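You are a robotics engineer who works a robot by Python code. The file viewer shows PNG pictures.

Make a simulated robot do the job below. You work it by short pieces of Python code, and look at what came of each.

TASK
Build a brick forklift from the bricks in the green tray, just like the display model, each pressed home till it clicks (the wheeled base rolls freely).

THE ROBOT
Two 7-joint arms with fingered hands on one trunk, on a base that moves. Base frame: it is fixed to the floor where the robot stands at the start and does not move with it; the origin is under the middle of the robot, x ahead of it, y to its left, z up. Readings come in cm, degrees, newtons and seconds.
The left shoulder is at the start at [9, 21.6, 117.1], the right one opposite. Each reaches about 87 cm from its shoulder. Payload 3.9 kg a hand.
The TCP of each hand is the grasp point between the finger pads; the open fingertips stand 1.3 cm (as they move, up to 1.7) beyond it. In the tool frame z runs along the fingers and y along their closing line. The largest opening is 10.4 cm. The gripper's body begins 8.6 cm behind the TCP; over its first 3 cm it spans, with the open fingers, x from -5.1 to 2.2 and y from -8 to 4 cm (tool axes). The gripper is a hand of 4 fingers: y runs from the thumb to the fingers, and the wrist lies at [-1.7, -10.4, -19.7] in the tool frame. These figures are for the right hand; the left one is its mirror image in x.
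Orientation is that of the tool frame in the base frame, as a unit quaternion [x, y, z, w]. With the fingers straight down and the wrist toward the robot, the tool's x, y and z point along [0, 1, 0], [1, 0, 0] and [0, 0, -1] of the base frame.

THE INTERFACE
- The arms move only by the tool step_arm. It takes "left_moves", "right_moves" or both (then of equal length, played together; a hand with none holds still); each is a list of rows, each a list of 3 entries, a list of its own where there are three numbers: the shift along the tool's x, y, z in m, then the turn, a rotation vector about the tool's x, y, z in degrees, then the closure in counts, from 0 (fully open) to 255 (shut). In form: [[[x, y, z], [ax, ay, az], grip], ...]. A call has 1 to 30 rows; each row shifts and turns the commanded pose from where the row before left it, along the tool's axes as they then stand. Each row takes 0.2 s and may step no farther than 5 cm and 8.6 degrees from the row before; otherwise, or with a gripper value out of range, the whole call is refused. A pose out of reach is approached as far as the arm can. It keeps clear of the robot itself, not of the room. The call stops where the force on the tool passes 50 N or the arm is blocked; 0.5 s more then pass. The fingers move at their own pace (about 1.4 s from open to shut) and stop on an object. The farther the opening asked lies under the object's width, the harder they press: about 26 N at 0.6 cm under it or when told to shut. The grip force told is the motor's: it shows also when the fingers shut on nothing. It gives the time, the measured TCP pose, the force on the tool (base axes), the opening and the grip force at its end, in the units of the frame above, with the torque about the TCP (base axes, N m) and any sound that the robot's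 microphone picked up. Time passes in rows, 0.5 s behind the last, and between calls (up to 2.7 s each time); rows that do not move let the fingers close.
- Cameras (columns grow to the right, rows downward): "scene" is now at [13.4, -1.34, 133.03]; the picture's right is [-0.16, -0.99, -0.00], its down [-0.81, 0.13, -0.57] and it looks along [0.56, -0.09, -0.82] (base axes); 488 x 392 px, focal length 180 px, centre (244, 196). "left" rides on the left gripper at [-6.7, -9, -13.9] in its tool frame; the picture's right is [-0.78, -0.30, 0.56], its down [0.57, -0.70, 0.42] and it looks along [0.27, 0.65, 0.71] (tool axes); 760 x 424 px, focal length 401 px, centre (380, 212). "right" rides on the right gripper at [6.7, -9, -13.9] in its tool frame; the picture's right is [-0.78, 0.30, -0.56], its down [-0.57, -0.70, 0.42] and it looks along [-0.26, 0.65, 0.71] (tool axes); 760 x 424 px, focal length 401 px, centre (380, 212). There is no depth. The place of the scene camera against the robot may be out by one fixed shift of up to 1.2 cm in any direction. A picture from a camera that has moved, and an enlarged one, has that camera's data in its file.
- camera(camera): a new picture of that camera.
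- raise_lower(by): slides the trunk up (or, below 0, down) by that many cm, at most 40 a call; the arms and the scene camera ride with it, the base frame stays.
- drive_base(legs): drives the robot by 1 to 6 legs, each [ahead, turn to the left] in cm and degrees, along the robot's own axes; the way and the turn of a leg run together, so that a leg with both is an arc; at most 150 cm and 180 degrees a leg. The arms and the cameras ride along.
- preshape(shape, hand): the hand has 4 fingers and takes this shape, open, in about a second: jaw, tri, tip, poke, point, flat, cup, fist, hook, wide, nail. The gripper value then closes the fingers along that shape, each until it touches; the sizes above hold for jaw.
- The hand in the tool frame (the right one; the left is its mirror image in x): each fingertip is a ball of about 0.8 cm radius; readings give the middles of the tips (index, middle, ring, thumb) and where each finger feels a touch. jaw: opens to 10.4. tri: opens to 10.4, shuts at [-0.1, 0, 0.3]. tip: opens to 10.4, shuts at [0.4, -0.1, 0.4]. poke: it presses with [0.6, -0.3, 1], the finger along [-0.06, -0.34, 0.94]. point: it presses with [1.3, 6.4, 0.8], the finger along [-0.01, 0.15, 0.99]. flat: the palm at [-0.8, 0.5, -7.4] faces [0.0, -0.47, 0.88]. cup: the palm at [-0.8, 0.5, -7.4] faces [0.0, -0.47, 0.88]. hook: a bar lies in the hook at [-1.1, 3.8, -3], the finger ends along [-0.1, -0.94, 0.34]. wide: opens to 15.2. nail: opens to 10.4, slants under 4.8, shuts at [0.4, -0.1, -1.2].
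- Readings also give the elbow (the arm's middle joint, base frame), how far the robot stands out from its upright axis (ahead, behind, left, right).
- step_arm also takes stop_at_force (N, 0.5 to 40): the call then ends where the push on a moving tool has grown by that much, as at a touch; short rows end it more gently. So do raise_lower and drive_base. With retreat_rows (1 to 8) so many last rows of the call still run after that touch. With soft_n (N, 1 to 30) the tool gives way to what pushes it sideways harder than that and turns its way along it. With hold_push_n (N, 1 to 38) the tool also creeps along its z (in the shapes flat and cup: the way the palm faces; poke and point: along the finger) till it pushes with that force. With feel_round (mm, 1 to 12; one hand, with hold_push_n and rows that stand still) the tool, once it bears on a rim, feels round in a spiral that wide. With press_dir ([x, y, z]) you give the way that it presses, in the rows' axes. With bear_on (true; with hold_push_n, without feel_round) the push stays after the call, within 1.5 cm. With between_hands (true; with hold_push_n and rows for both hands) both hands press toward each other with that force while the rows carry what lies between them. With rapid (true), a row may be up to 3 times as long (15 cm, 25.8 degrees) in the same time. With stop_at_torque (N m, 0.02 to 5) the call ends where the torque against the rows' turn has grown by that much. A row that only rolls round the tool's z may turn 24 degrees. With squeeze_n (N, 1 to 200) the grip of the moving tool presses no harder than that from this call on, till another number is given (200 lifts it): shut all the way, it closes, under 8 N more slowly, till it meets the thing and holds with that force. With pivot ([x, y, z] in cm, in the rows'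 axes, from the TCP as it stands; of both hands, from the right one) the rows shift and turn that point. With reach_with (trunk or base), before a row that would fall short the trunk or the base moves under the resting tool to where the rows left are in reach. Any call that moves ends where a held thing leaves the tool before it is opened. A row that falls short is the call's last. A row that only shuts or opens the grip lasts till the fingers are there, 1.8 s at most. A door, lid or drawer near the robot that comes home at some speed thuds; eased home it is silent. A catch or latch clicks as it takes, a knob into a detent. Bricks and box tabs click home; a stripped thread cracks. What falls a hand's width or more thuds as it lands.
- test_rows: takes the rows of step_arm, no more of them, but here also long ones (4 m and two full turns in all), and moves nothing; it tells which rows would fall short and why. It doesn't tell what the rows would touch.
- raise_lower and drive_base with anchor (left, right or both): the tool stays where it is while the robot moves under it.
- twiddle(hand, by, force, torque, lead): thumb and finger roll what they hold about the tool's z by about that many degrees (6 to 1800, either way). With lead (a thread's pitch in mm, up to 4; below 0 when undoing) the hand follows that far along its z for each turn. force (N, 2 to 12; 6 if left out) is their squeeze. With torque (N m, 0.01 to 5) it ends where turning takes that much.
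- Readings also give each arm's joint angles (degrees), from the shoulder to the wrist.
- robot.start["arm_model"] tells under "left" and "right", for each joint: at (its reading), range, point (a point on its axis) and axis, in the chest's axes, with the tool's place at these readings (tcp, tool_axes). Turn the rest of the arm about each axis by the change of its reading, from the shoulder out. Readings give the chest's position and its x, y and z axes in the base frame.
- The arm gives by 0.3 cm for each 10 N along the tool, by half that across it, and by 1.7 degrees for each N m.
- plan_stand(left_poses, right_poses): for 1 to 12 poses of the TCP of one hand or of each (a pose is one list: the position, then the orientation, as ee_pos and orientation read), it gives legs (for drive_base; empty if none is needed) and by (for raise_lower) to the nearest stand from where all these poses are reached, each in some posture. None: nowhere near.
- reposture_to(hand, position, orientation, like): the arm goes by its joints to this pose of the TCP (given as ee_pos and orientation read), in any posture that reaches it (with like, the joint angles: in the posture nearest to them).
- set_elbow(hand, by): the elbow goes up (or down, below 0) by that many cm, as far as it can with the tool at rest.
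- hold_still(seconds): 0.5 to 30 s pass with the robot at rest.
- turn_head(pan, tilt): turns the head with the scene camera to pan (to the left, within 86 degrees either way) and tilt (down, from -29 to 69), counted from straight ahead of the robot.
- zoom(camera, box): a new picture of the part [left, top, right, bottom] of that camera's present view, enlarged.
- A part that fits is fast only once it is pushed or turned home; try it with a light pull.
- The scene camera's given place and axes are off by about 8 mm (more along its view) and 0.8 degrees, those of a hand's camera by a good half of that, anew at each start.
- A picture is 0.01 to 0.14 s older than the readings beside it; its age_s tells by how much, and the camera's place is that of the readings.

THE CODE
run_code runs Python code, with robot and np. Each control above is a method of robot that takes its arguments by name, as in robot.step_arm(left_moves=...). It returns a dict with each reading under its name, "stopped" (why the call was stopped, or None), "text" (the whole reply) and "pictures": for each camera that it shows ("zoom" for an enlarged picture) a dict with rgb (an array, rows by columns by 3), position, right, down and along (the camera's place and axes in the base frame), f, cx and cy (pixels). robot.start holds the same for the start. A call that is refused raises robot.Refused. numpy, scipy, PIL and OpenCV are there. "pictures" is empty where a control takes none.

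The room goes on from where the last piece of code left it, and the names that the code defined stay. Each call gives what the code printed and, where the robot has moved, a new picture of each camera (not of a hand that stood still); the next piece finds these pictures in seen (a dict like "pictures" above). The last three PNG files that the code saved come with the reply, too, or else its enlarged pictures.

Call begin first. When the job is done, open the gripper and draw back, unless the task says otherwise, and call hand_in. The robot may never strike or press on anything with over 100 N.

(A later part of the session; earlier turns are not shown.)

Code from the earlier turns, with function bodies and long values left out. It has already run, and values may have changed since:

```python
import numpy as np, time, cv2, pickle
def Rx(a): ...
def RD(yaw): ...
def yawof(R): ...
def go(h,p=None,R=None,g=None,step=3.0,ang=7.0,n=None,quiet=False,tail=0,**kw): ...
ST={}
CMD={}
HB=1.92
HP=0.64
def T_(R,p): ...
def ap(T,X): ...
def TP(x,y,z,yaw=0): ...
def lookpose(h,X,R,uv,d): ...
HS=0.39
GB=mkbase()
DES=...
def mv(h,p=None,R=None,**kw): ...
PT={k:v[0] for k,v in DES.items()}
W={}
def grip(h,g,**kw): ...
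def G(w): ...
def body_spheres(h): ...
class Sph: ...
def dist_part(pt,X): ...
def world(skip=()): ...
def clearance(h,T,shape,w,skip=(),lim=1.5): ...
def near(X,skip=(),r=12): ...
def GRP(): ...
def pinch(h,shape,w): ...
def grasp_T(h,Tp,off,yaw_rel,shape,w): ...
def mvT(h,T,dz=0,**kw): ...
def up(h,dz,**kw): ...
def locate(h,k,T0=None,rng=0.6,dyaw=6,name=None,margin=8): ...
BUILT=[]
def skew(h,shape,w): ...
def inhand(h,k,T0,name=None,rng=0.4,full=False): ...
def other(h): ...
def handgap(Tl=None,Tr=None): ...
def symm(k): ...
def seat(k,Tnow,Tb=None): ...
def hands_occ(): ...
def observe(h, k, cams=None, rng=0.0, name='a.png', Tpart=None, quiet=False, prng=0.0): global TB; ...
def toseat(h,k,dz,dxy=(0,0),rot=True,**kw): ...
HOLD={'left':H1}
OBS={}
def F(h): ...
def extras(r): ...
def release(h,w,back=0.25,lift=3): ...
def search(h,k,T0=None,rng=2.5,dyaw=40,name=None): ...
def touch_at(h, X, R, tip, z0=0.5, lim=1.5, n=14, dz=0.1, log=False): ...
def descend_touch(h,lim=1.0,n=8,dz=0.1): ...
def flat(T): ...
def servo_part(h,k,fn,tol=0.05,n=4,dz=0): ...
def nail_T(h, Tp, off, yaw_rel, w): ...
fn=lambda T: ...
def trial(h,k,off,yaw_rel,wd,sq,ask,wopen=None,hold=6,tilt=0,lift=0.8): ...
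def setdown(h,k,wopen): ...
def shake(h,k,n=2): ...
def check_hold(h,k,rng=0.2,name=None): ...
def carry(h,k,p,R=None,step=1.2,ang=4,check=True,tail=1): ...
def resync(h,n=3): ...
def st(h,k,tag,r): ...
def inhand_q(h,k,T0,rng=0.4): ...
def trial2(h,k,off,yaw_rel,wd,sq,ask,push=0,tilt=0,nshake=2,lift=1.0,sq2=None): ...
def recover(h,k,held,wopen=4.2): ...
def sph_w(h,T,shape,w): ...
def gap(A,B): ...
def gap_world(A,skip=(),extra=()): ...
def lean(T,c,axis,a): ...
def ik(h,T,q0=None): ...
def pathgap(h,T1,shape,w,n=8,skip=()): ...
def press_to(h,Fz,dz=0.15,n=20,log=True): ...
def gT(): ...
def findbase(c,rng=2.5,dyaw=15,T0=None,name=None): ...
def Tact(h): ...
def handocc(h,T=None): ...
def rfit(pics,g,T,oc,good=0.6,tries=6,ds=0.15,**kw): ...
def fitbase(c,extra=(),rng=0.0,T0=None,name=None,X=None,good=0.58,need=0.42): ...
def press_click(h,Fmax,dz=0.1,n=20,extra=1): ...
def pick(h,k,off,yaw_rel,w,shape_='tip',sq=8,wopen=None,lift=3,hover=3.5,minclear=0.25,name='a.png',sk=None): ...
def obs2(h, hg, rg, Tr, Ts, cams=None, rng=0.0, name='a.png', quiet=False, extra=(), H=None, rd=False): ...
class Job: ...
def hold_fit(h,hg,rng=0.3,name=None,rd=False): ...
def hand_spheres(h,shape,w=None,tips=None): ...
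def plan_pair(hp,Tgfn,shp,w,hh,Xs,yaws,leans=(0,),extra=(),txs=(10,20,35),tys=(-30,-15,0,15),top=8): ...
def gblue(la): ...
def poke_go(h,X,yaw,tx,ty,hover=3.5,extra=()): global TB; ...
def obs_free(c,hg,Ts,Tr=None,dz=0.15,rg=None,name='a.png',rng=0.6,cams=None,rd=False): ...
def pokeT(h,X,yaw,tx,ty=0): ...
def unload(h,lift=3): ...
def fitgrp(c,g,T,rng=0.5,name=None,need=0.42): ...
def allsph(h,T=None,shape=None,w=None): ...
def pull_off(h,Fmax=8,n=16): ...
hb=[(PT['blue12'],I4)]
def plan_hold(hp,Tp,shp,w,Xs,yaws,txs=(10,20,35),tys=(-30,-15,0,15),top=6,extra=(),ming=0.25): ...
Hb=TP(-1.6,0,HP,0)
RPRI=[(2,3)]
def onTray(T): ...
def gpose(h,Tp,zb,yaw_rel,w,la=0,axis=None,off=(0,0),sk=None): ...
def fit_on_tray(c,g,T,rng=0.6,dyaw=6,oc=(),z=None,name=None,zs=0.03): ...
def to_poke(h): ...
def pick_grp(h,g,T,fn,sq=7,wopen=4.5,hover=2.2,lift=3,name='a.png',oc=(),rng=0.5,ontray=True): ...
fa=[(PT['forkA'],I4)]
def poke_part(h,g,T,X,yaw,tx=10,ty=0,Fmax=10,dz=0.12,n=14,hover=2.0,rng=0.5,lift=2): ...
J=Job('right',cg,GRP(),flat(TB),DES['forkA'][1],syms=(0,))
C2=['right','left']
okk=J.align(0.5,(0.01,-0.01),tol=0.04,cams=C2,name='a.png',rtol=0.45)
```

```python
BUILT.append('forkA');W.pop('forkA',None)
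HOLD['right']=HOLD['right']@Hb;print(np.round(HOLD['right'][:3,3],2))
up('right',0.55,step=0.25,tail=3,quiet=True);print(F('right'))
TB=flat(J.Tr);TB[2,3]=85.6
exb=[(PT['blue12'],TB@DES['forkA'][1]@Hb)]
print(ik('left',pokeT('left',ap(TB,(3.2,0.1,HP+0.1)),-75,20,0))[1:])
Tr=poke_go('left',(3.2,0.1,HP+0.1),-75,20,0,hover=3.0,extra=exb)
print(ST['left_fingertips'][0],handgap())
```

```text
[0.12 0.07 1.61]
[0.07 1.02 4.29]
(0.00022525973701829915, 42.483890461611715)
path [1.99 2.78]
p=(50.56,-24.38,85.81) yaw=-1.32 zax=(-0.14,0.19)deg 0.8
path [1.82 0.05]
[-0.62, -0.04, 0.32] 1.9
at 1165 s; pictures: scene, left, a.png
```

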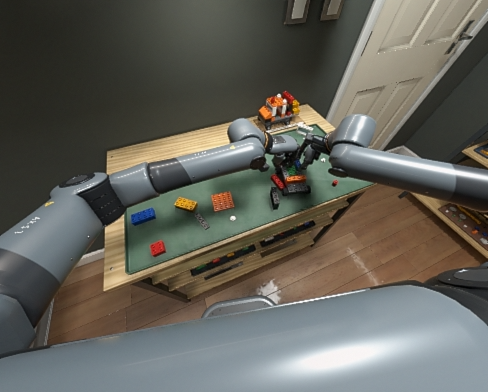

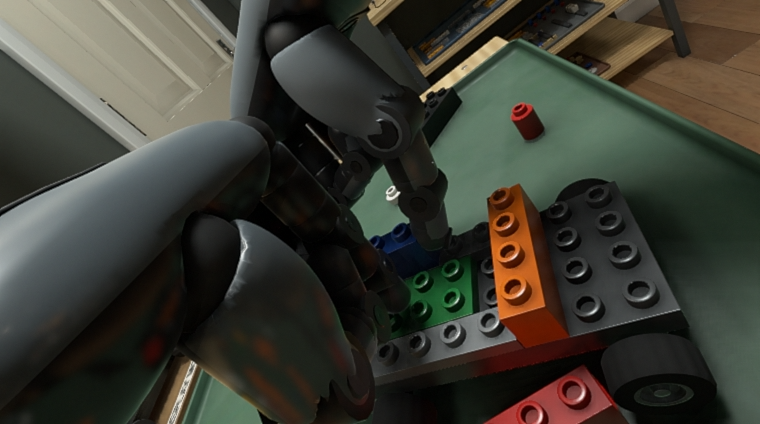

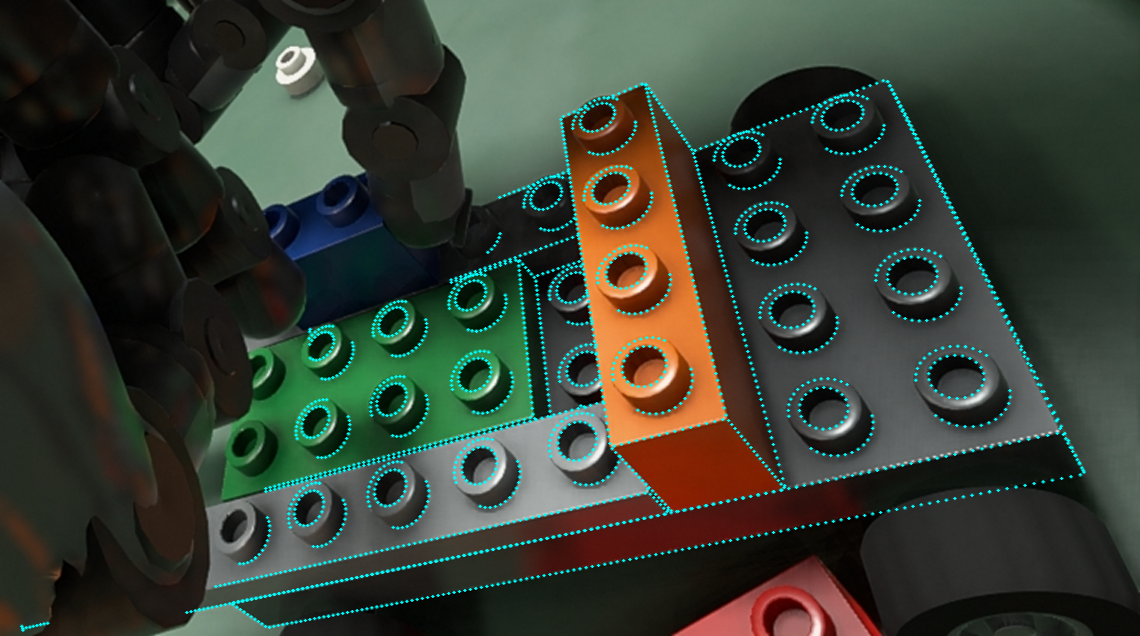

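```python
press_to('left',13,dz=0.15,n=16)
print(F('left'),F('right'))
up('right',0.15,tail=2,quiet=True)
grip('right',G(4.2),tail=3,quiet=True);print(F('right'),handgap())
up('right',0.3,tail=2,quiet=True)
HOLD['right']=HOLD['right']@TP(0,0,-0.3)
grip('right',255,squeeze_n=7,tail=4,quiet=True);print(ST['right_gripper_width'],F('right'))
hold_fit('right',hb,rng=0.4)
pull_off('right',Fmax=8,n=16)
print(ST['right_gripper_width'],ST['right_fingertips'][::3])
hold_fit('right',hb,rng=0.4,name='a.png')
```

```text
[[0.2, -0.3, 0.1], [0.1, 0.1, 0.4], [-0.0, 0.2, -0.2], [0.3, -0.1, 0.3], [0.7, -0.4, 2.5], [0.9, -0.4, 3.5], [0.9, -1.3, 4.1], [1.5, -2.0, 6.0], [0.7, -1.2, 8.2], [0.5, -1.3, 10.6], [0.2, -1.0, 13.0]]
[ 0.23 -0.97 13.02] [-0.34  0.67  4.33]
[-0.27 -0.32  1.37] 2.0
2.41 [0.19 0.07 0.32]
hold p=(53.18,-26.56,86.36) yaw=-1.39 zax=(2.35,-2.24)deg tool [ 0.21 -0.27  1.71] 0.93 w 2.41
[-0.3, -1.0, -4.5, -4.1, 0.0] [(2, {'heard': 'pop'})] other F [-0.08  1.39 12.61]
2.7 [[0.78, 1.77, 0.38], [-0.03, -2.4, 0.23]]
hold p=(53.30,-26.56,86.73) yaw=-2.55 zax=(-0.79,-2.14)deg tool [ 0.21 -0.15  1.83] 0.97 w 2.7
at 1190 s; pictures: scene, right, left, a.png
```

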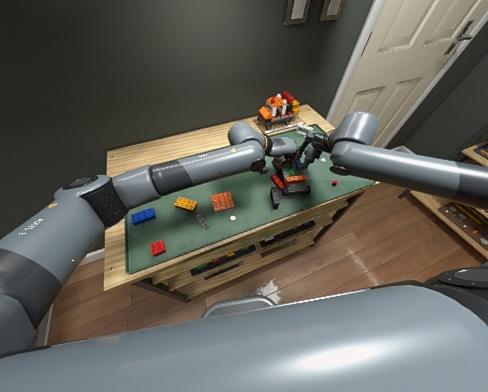

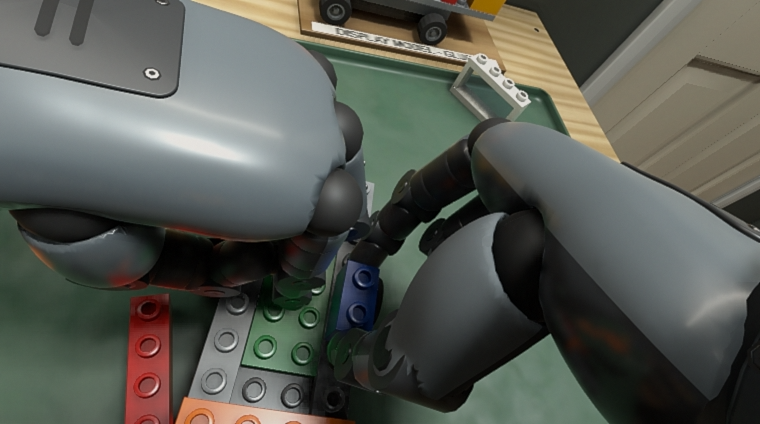

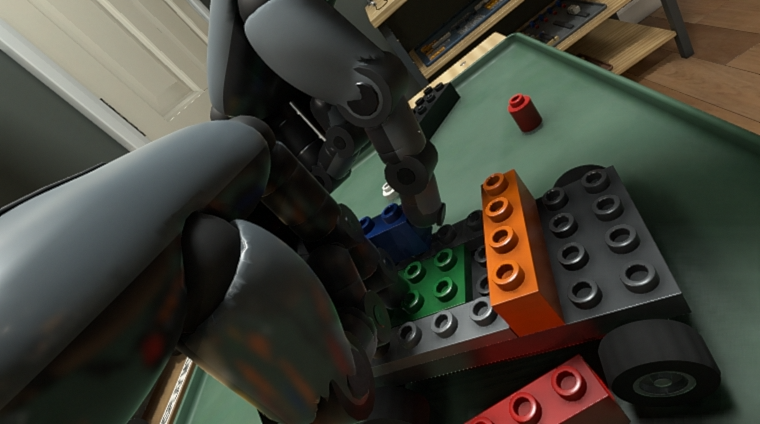

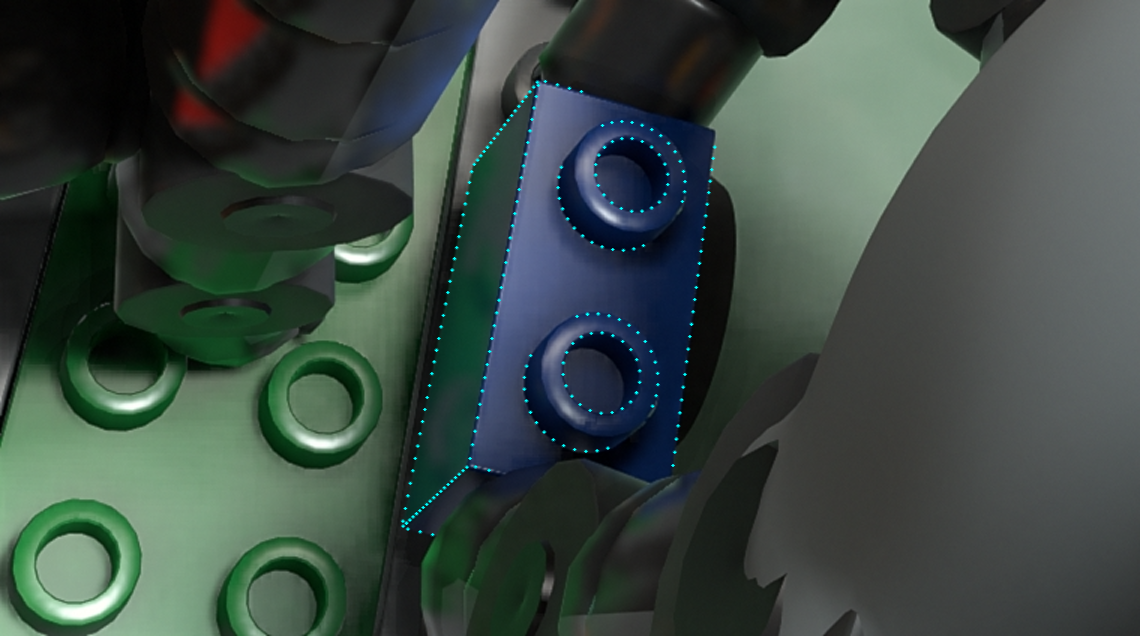

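```python
go('right',CMD['right'][0]+[0,-0.1,0.8],step=0.3,quiet=True,stop_at_force=4)
go('right',CMD['right'][0]+[0,-1.5,3],step=0.8,quiet=True,tail=1)
unload('left',lift=1.5)
X=ap(TB,[0,0,1]);R=RD(-70)@Rx(-12)
p=lookpose('left',X,R,(520,230),28);print(p,pathgap('left',T_(R,p),'poke',0))
go('left',CMD['left'][0]+[0,2,3],step=1.5,quiet=True)
mv('left',p,R,quiet=True,tail=2);resync('left')
hold_fit('right',hb)
rg=GB+[DES[k] for k in BUILT if k!='forkA']
RPRI[0]=(2,3)
print(obs_free('left',fa,DES['forkA'][1],dz=0,rg=rg,name='b.png',rng=0.5)[:2])
J=Job('right',hb,GRP(),flat(TB),DES['blue12'][1],syms=(0,))
T=J.target(3.2,(0.3,0));print(np.round(T[:3,3],1),yawof(T[:3,:3]),pathgap('right',T,'tip',2.7),clearance('right',J.target(0.4),'tip',2.7))
```

```text
[ 53.83 -15.31  95.95] [3.32 2.  ]
resync left [ 0.18 -0.05 -0.01] [-0.16 -0.05  0.04]
hold p=(53.36,-28.20,90.44) yaw=-1.64 zax=(-1.06,-1.93)deg tool [ 0.17 -0.07  1.91] 0.94 w 2.42
obs d=[0.002, 0.02, -0.005] rot=[0.25, 0.2, -0.13] inl=0.78 sd=[0.048, 0.077, 0.084, 0.45, 0.367, 0.333] [left ref inl=0.8 n=1761] p=(50.69,-24.34,85.73) yaw=-1.14 zax=(0.05,0.23)deg
(array([ 0.  ,  0.02, -0.01]), array([ 0.25,  0.2 , -0.13]))
[ 50.4 -24.2  90.6] 75.27398986648483 [1.96 2.06] {'base': 0.68, 'orangeA': 0.06, 'green': 0.79, 'forkB': 0.04, 'forkA': 0.25, 'tray': 4.27}
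at 1199 s; pictures: scene, right, left, b.png
```

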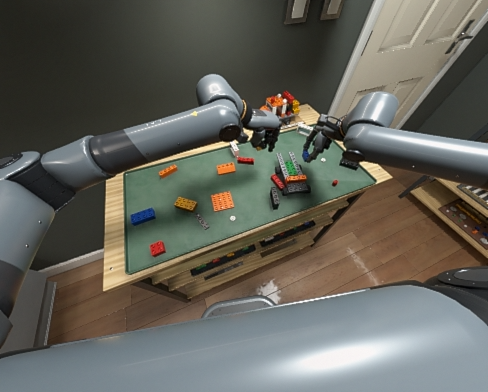

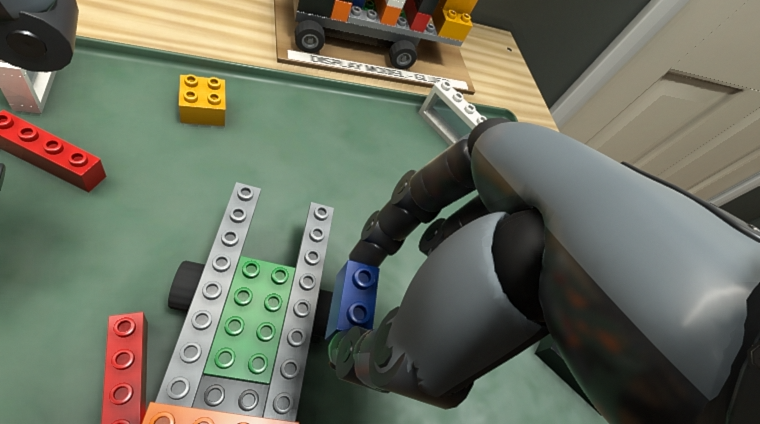

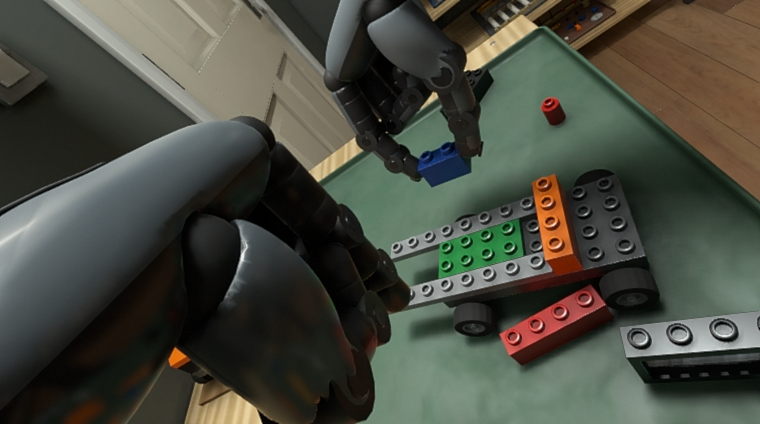

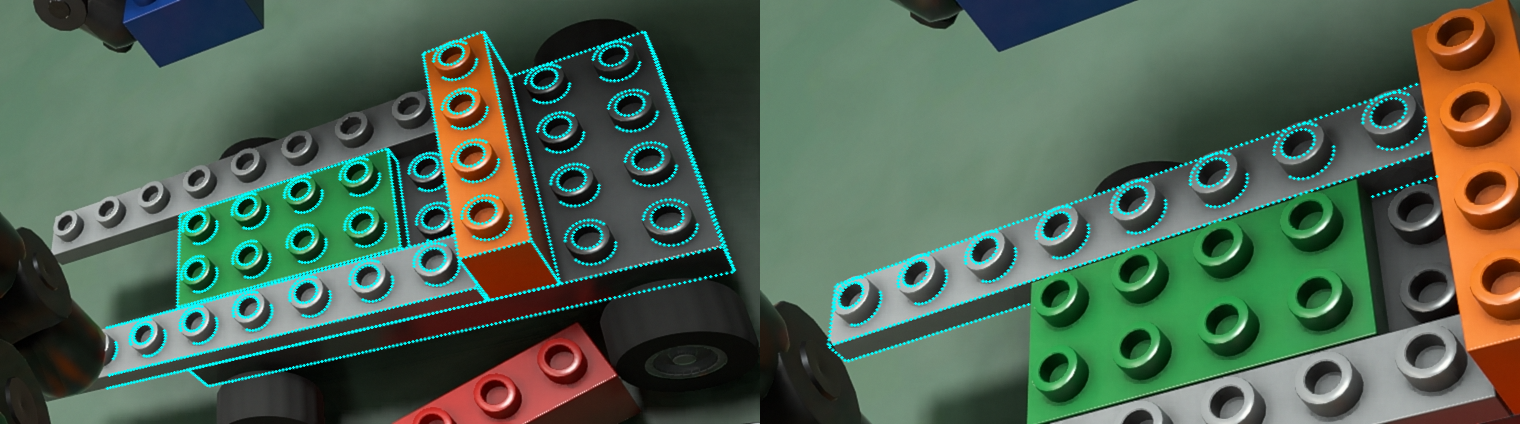

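```python
go('left',CMD['left'][0]+[0,2,0],quiet=True,tail=2)
J.to(3.2,(0.3,0),step=1.0);resync('right')
hold_fit('right',hb)
J.obs(cams=C2,rng=0.5)
J.to(1.3,(0.15,0));J.obs(cams=C2,name='a.png');print(F('right'),handgap())
```

```text
resync right [ 0.17 -0.18  0.06] [-0.15  0.15 -0.17]
hold p=(49.97,-24.48,89.31) yaw=88.60 zax=(-0.14,0.02)deg tool [ 0.18 -0.1   1.87] 0.93 w 2.42
obs d=[0.198, -0.121, 3.608] rot=[0.34, -0.32, -0.32] inl=0.91 sd=[0.006, 0.016, 0.009, 0.437, 0.224, 0.186] [right ref inl=0.81 n=1152] [left ref inl=0.73 n=2056] p=(50.58,-24.35,85.71) yaw=-0.81 zax=(0.02,-0.01)deg
obs d=[0.096, 0.047, 1.208] rot=[0.31, -0.02, 0.21] inl=0.89 sd=[0.008, 0.017, 0.01, 0.47, 0.27, 0.198] [right ref inl=0.83 n=1053] [left ref inl=0.71 n=1760] p=(50.62,-24.41,85.79) yaw=-1.01 zax=(0.25,0.33)deg
[0.02 0.4  0.17] 4.2
at 1210 s; pictures: scene, right, left, a.png
```

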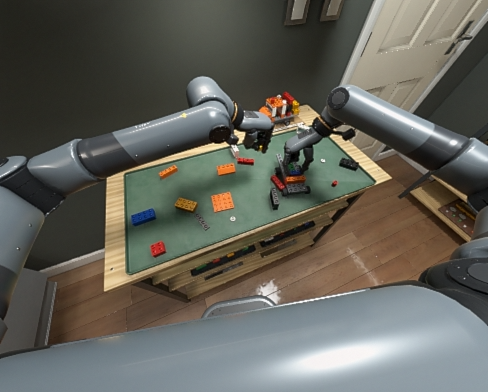

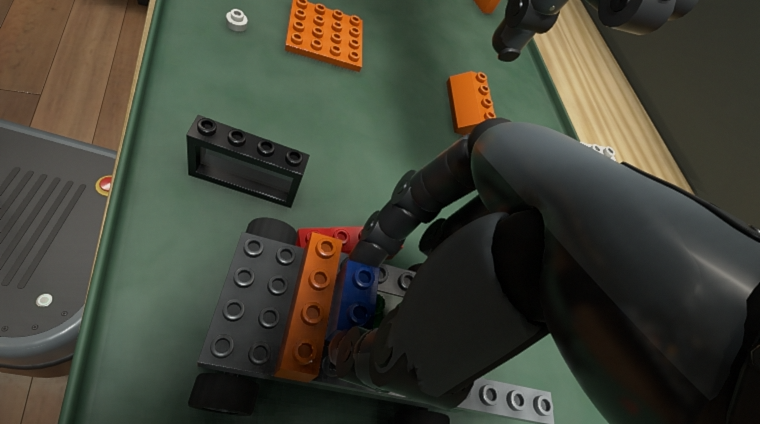

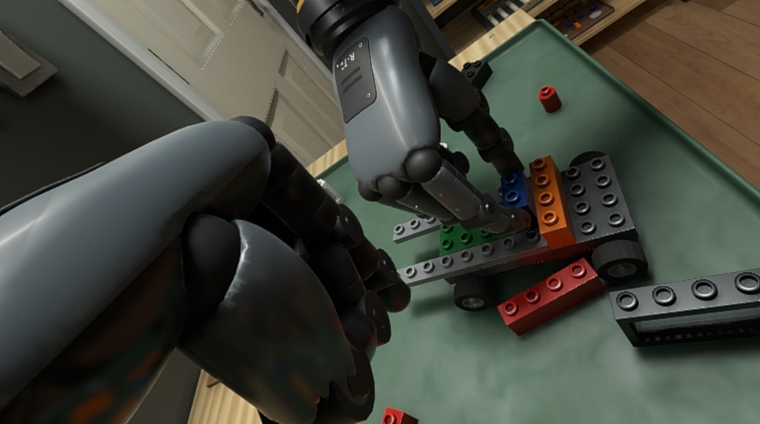

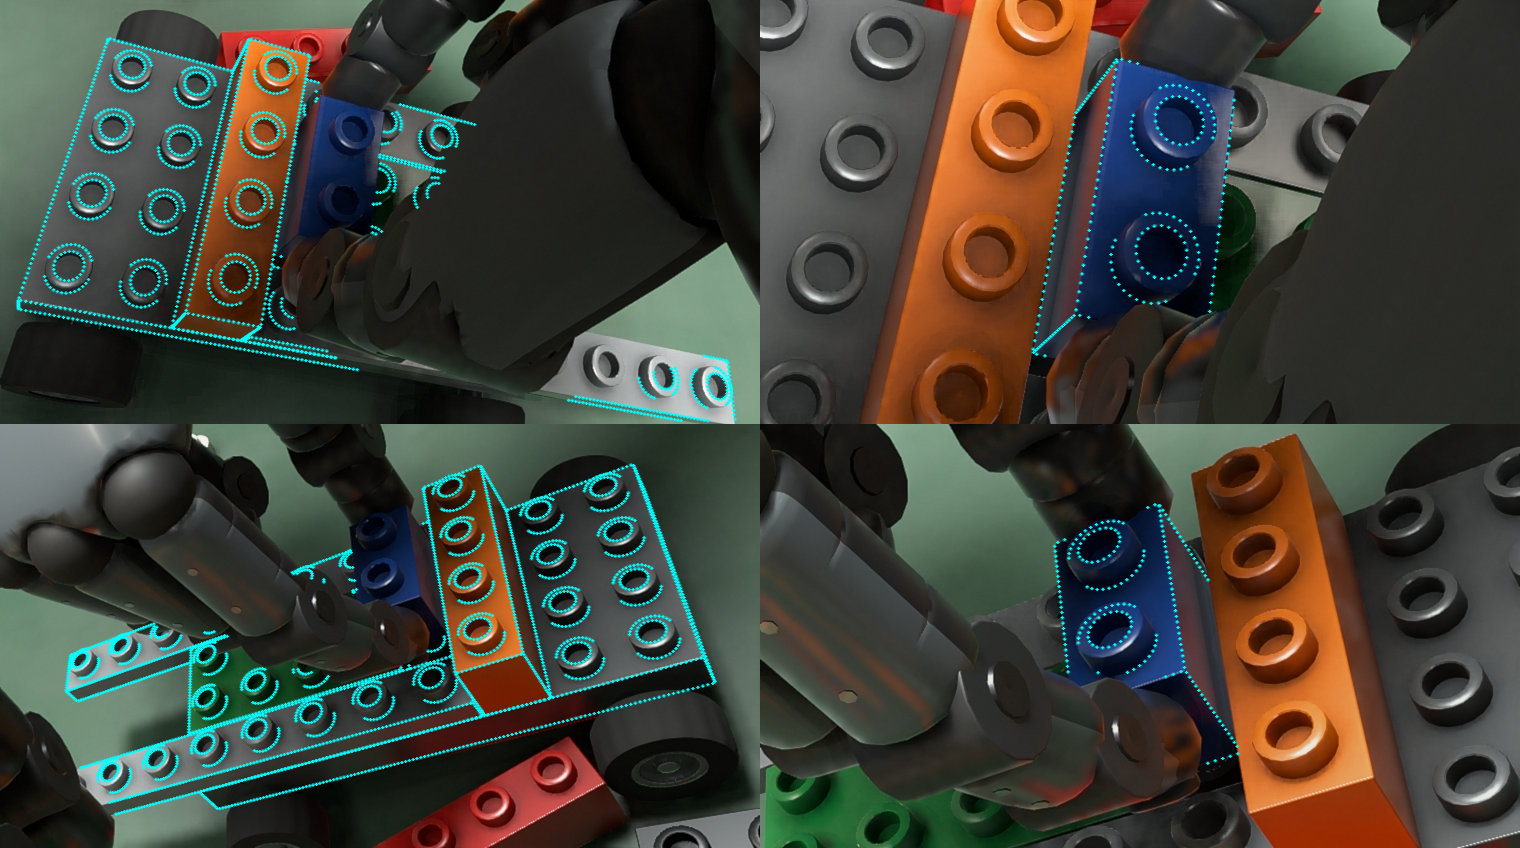

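```python
okk=J.align(0.8,(0.0,0.0),tol=0.028,cams=C2,n=5,rtol=0.7);print(okk)
for i in range(7):
    r=up('right',-0.1,tail=2,quiet=True);f=F('right');print(f,end=' ')
    if i in(1,3,5) or f[2]>1.5: J.obs(cams=C2,name='a.png')
    if f[2]>1.5: break
```

```text
obs d=[-0.009, -0.006, 0.811] rot=[-0.11, -0.54, 0.17] inl=0.9 sd=[0.022, 0.025, 0.011, 0.629, 0.639, 0.243] [right ref inl=0.83 n=1042] [left ref inl=0.7 n=1711] p=(50.64,-24.42,85.78) yaw=-1.02 zax=(0.26,0.33)deg
True
[-0.17 -0.01 -0.13] [-0.32  0.32  0.26] obs d=[0.08, -0.149, 0.657] rot=[-0.07, 0.11, -0.01] inl=0.88 sd=[0.018, 0.022, 0.011, 0.565, 0.538, 0.234] [right ref inl=0.84 n=1040] [left ref inl=0.72 n=1668] p=(50.53,-24.27,85.74) yaw=-1.00 zax=(0.26,0.31)deg
[-0.27 -0.11  0.04] [-0.42 -0.21  2.09] obs d=[0.024, -0.044, 0.581] rot=[-0.38, 0.63, -0.0] inl=0.88 sd=[0.023, 0.024, 0.011, 0.608, 0.668, 0.248] [right ref inl=0.83 n=1052] [left ref inl=0.72 n=1643] p=(50.57,-24.37,85.59) yaw=-0.99 zax=(0.31,0.36)deg
at 1214 s; pictures: scene, right, a.png
```

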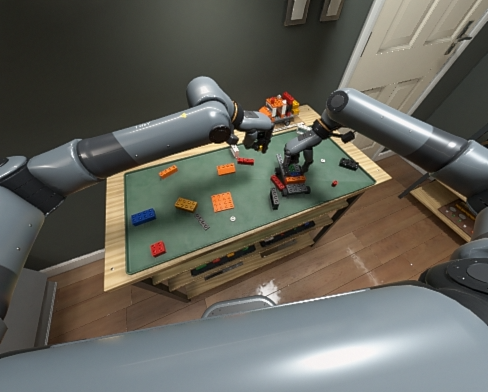

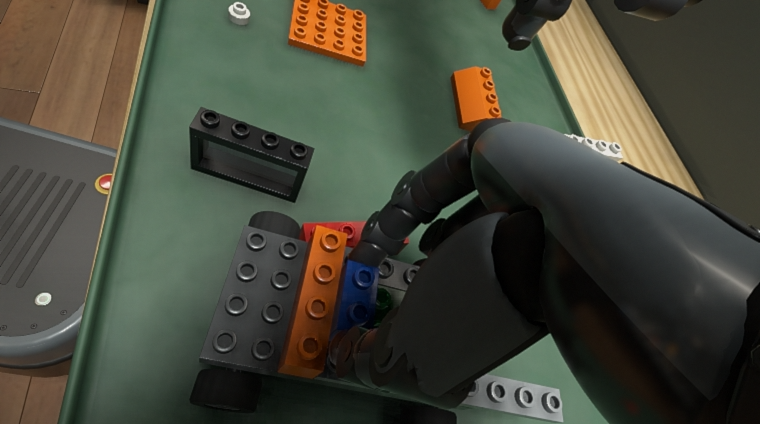

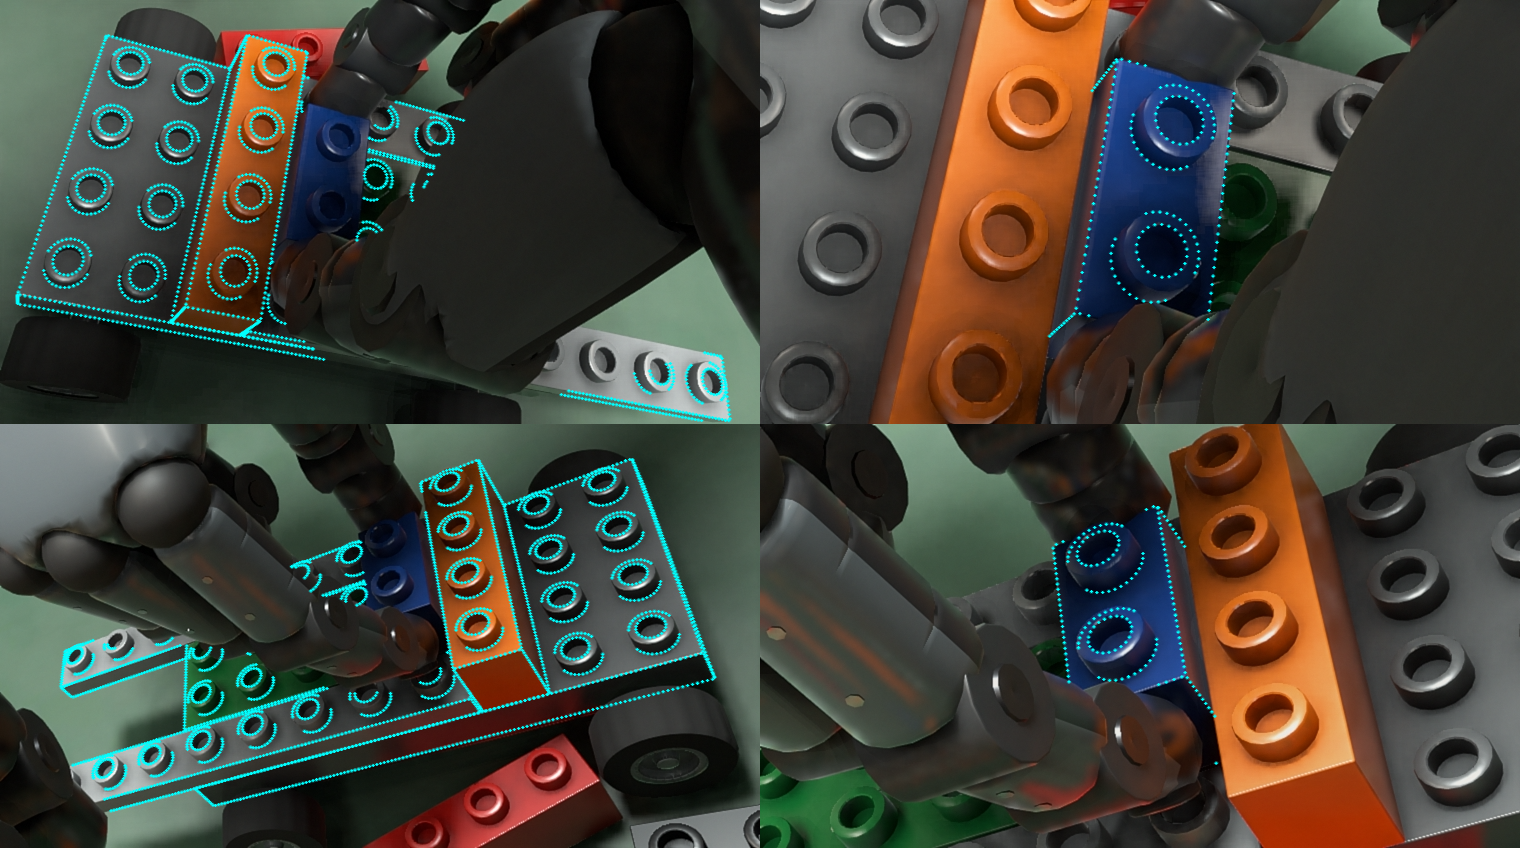

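```python
print(ST['right_moment'],ST['right_touch'])
go('right',CMD['right'][0]+[-0.02,0.04,0],tail=3,quiet=True);print(F('right'),ST['right_moment'])
J.obs(cams=C2)
for i in range(2):
    up('right',-0.1,tail=3,quiet=True);print(F('right'),ST['right_moment'],ST['right_touch'])
    J.obs(cams=C2,name='a.png')
```

```text
[0.07, 0.01, 0.03] [[0.71, 1.5, 0.67], None, None, [0.15, -1.81, 0.27]]
[ 0.75 -0.13  2.62] [0.06, 0.0, 0.0]
obs d=[0.034, -0.042, 0.584] rot=[-0.28, 0.34, 0.03] inl=0.87 sd=[0.023, 0.023, 0.011, 0.589, 0.679, 0.246] [right ref inl=0.83 n=1052] [left ref inl=0.72 n=1638] p=(50.55,-24.34,85.59) yaw=-0.99 zax=(0.30,0.39)deg
[ 0.42 -0.06  2.88] [0.05, -0.01, 0.02] [[0.7, 1.55, 0.71], None, None, [0.13, -1.8, 0.28]]
obs d=[0.025, -0.039, 0.582] rot=[-0.14, 0.65, 0.07] inl=0.88 sd=[0.022, 0.022, 0.01, 0.568, 0.653, 0.24] [right ref inl=0.84 n=1050] [left ref inl=0.73 n=1606] p=(50.55,-24.33,85.50) yaw=-0.98 zax=(0.27,0.39)deg
[ 0.16 -0.41  6.32] [0.15, 0.04, -0.01] [[0.54, 1.63, 0.77], None, None, [0.06, -1.8, 0.3]]
obs d=[0.039, -0.056, 0.573] rot=[-0.27, 0.35, -0.01] inl=0.89 sd=[0.022, 0.024, 0.011, 0.606, 0.658, 0.245] [right ref inl=0.83 n=1051] [left ref inl=0.72 n=1600] p=(50.54,-24.35,85.41) yaw=-0.98 zax=(0.39,0.55)deg
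at 1216 s; pictures: scene, a.png
```

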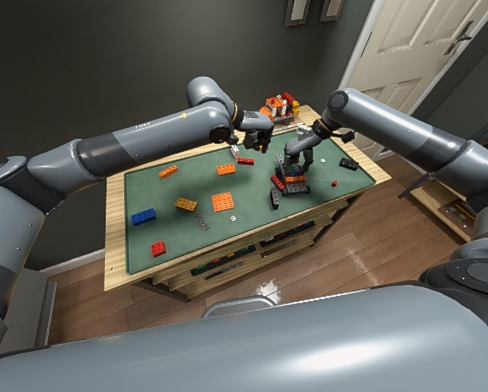

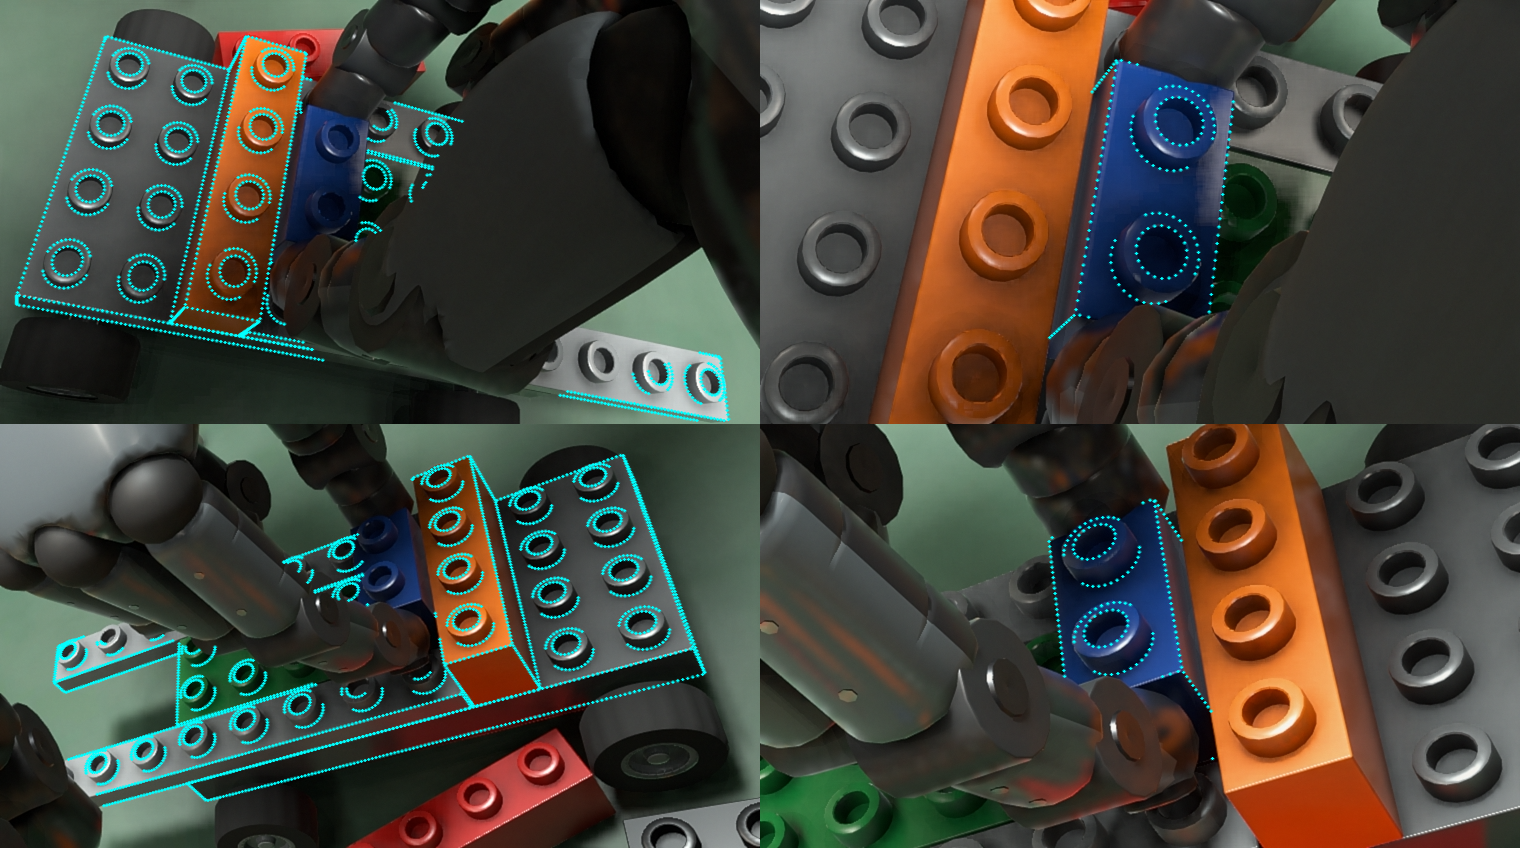

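```python
go('right',CMD['right'][0]+[-0.02,0.04,0.22],tail=3,quiet=True);print(F('right'))
J.obs(cams=C2)
if np.abs(J.d[:2]).max()>0.035:
    go('right',CMD['right'][0]-np.r_[J.d[:2],0],tail=3,quiet=True);print(F('right'));J.obs(cams=C2)
TB=flat(J.Tr);TB[2,3]=85.7
grip('right',G(3.0),tail=2,quiet=True);grip('right',G(3.9),tail=3,quiet=True);print(ST['right_gripper_width'],F('right'))
go('right',CMD['right'][0]+[0.1,0,1.0],step=0.3,tail=1,quiet=True)
up('right',2,step=0.7,quiet=True,tail=2)
print(obs_free('right',hb,DES['blue12'][1],dz=0.38,name='a.png',rng=0.5,cams=C2)[:2])
```

```text
[-0.02  0.02  2.89]
obs d=[0.042, -0.052, 0.579] rot=[-0.24, 0.36, 0.04] inl=0.88 sd=[0.021, 0.022, 0.011, 0.566, 0.633, 0.238] [right ref inl=0.83 n=1051] [left ref inl=0.71 n=1609] p=(50.52,-24.31,85.62) yaw=-0.98 zax=(0.30,0.46)deg
[ 0.3  -0.89  1.14]
obs d=[0.022, -0.012, 0.605] rot=[-0.99, 1.21, -0.26] inl=0.9 sd=[0.022, 0.023, 0.011, 0.579, 0.64, 0.242] [right ref inl=0.83 n=1045] [left ref inl=0.71 n=1625] p=(50.47,-24.33,85.60) yaw=-0.98 zax=(0.27,0.35)deg
3.79 [-0.01 -0.18  0.1 ]
obs d=[-0.002, -0.0, 0.311] rot=[-0.72, 4.11, -0.2] inl=0.89 sd=[0.019, 0.015, 0.01, 0.423, 0.557, 0.256] [right ref inl=0.82 n=1145] [left ref inl=0.74 n=1787] p=(50.37,-24.27,85.62) yaw=-0.97 zax=(0.39,0.29)deg
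(array([-0.  , -0.  ,  0.31]), array([-0.72,  4.11, -0.2 ]))
at 1223 s; pictures: scene, right, a.png
```

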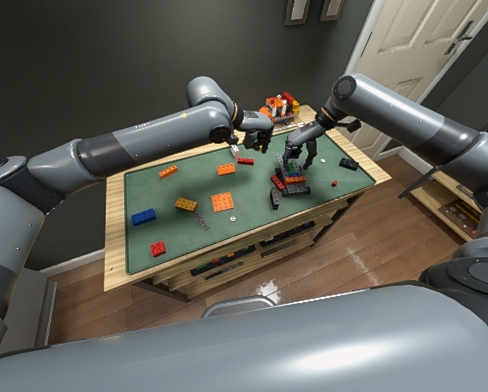

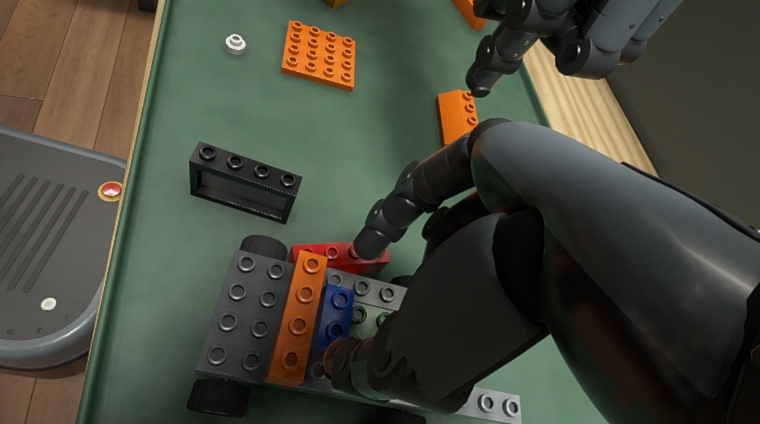

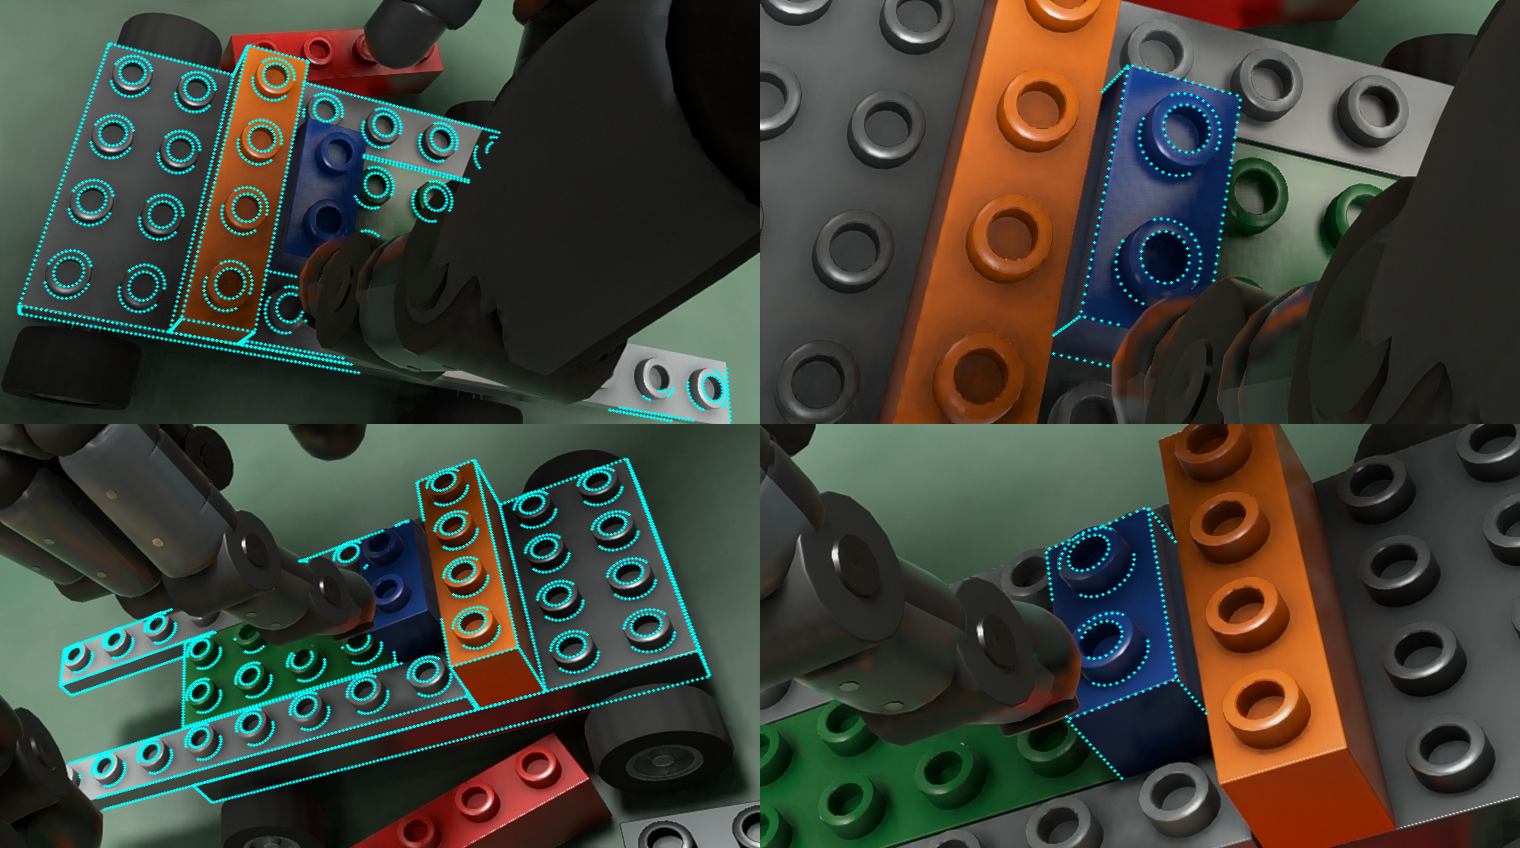

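```python
TB=flat(OBS['Tr'])
go('right',CMD['right'][0]+[1,-9,5],quiet=True)
exb=[(PT['blue12'],TB@TP(0,0,0.3)@DES['blue12'][1])]
Tr=poke_go('left',(-0.8,0,HB+HS+0.3),-85,10,0,hover=2.5,extra=exb)
print(ST['left_fingertips'][0],handgap())
r=press_click('left',12,dz=0.12,n=18)
unload('left',lift=3)
print(obs_free('left',hb,DES['blue12'][1],dz=0.0,name='a.png',rng=0.6)[:2])
```

```text
path [1.58 3.1 ]
p=(50.80,-24.33,85.68) yaw=-1.13 zax=(-0.04,0.04)deg 0.81
path [1.1  1.22]
[-0.63, 0.0, 0.26] 1.1
Fz [0.5, 0.1, -0.1, -0.2, 0.1, 0.9, 1.6, 3.6, 3.4, 3.5, 5.9, 5.3, 6.7, 8.2, 10.3] last F [ 0.14 -1.89 10.3 ] M [-0.04, 0.1, -0.01] [(13, {'heard': 'click'})]
obs d=[-0.057, 0.066, 0.071] rot=[0.55, 0.56, 0.28] inl=0.87 sd=[0.075, 0.089, 0.111, 0.726, 0.995, 0.463] [left ref inl=0.84 n=1220] p=(50.58,-24.28,85.63) yaw=-1.18 zax=(-0.02,0.05)deg
(array([-0.06,  0.07,  0.07]), array([0.55, 0.56, 0.28]))
at 1245 s; pictures: scene, right, left, a.png
```

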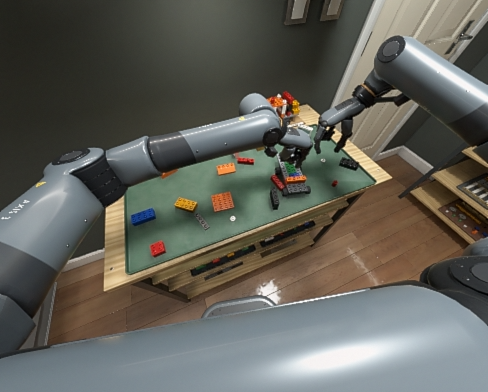

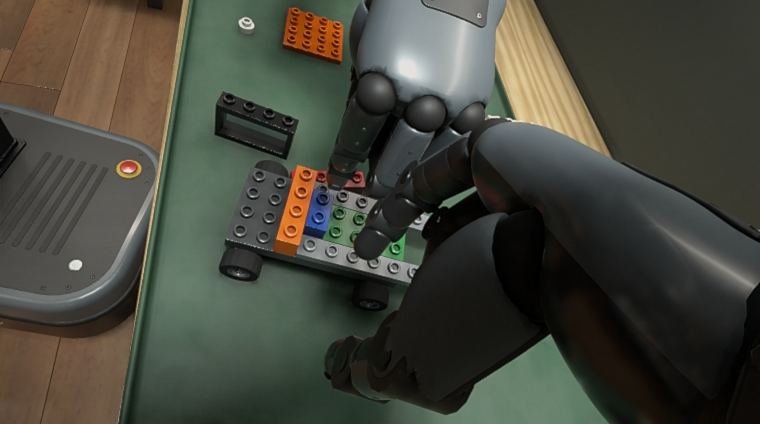

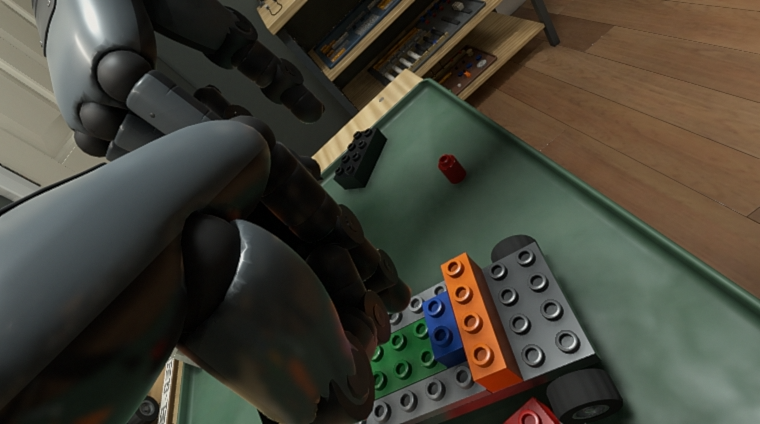

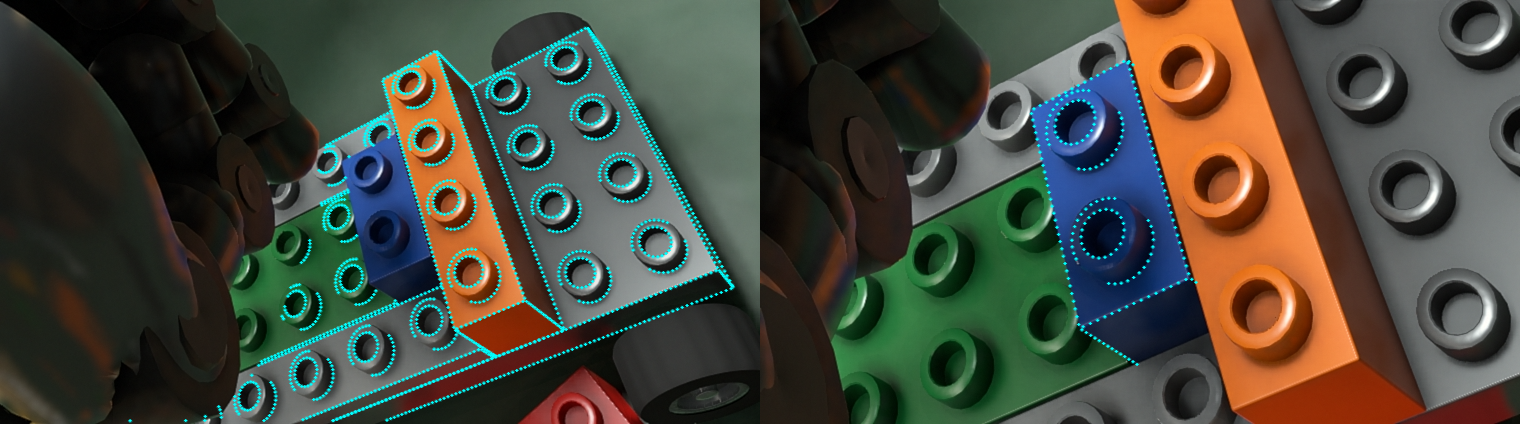

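```python
BUILT.append('blue12');TB=flat(OBS['Tr'])
go('left',CMD['left'][0]+[0,8,4],quiet=True)
k='black24'
Tg=gpose('right',W[k],1.4,90,3.14);print(yawof(Tg[:3,:3]),ik('right',Tg)[1:])
grip('right',G(4.6),quiet=True)
mv('right',[*Tg[:2,3],95],RD(20),quiet=True)
mvT('right',Tg,5,quiet=True,tail=2);resync('right')
W[k],q=locate('right',k,rng=0.8,name='a.png')
```

```text
-46.715241798932084 (0.0006998237059236457, 35.19934388080732)
resync right [ 0.05 -0.06 -0.02] [ 0.17 -0.43  0.15]
locate black24 p=(55.25,-48.67,82.51) yaw=-125.64 zax=(0.00,0.00)deg {'n': 507, 'inl': 0.91, 'rms': 0.0085, 'sd': [0.005, 0.013, 0.026, 0.099]}
at 1254 s; pictures: scene, right, left, a.png
```

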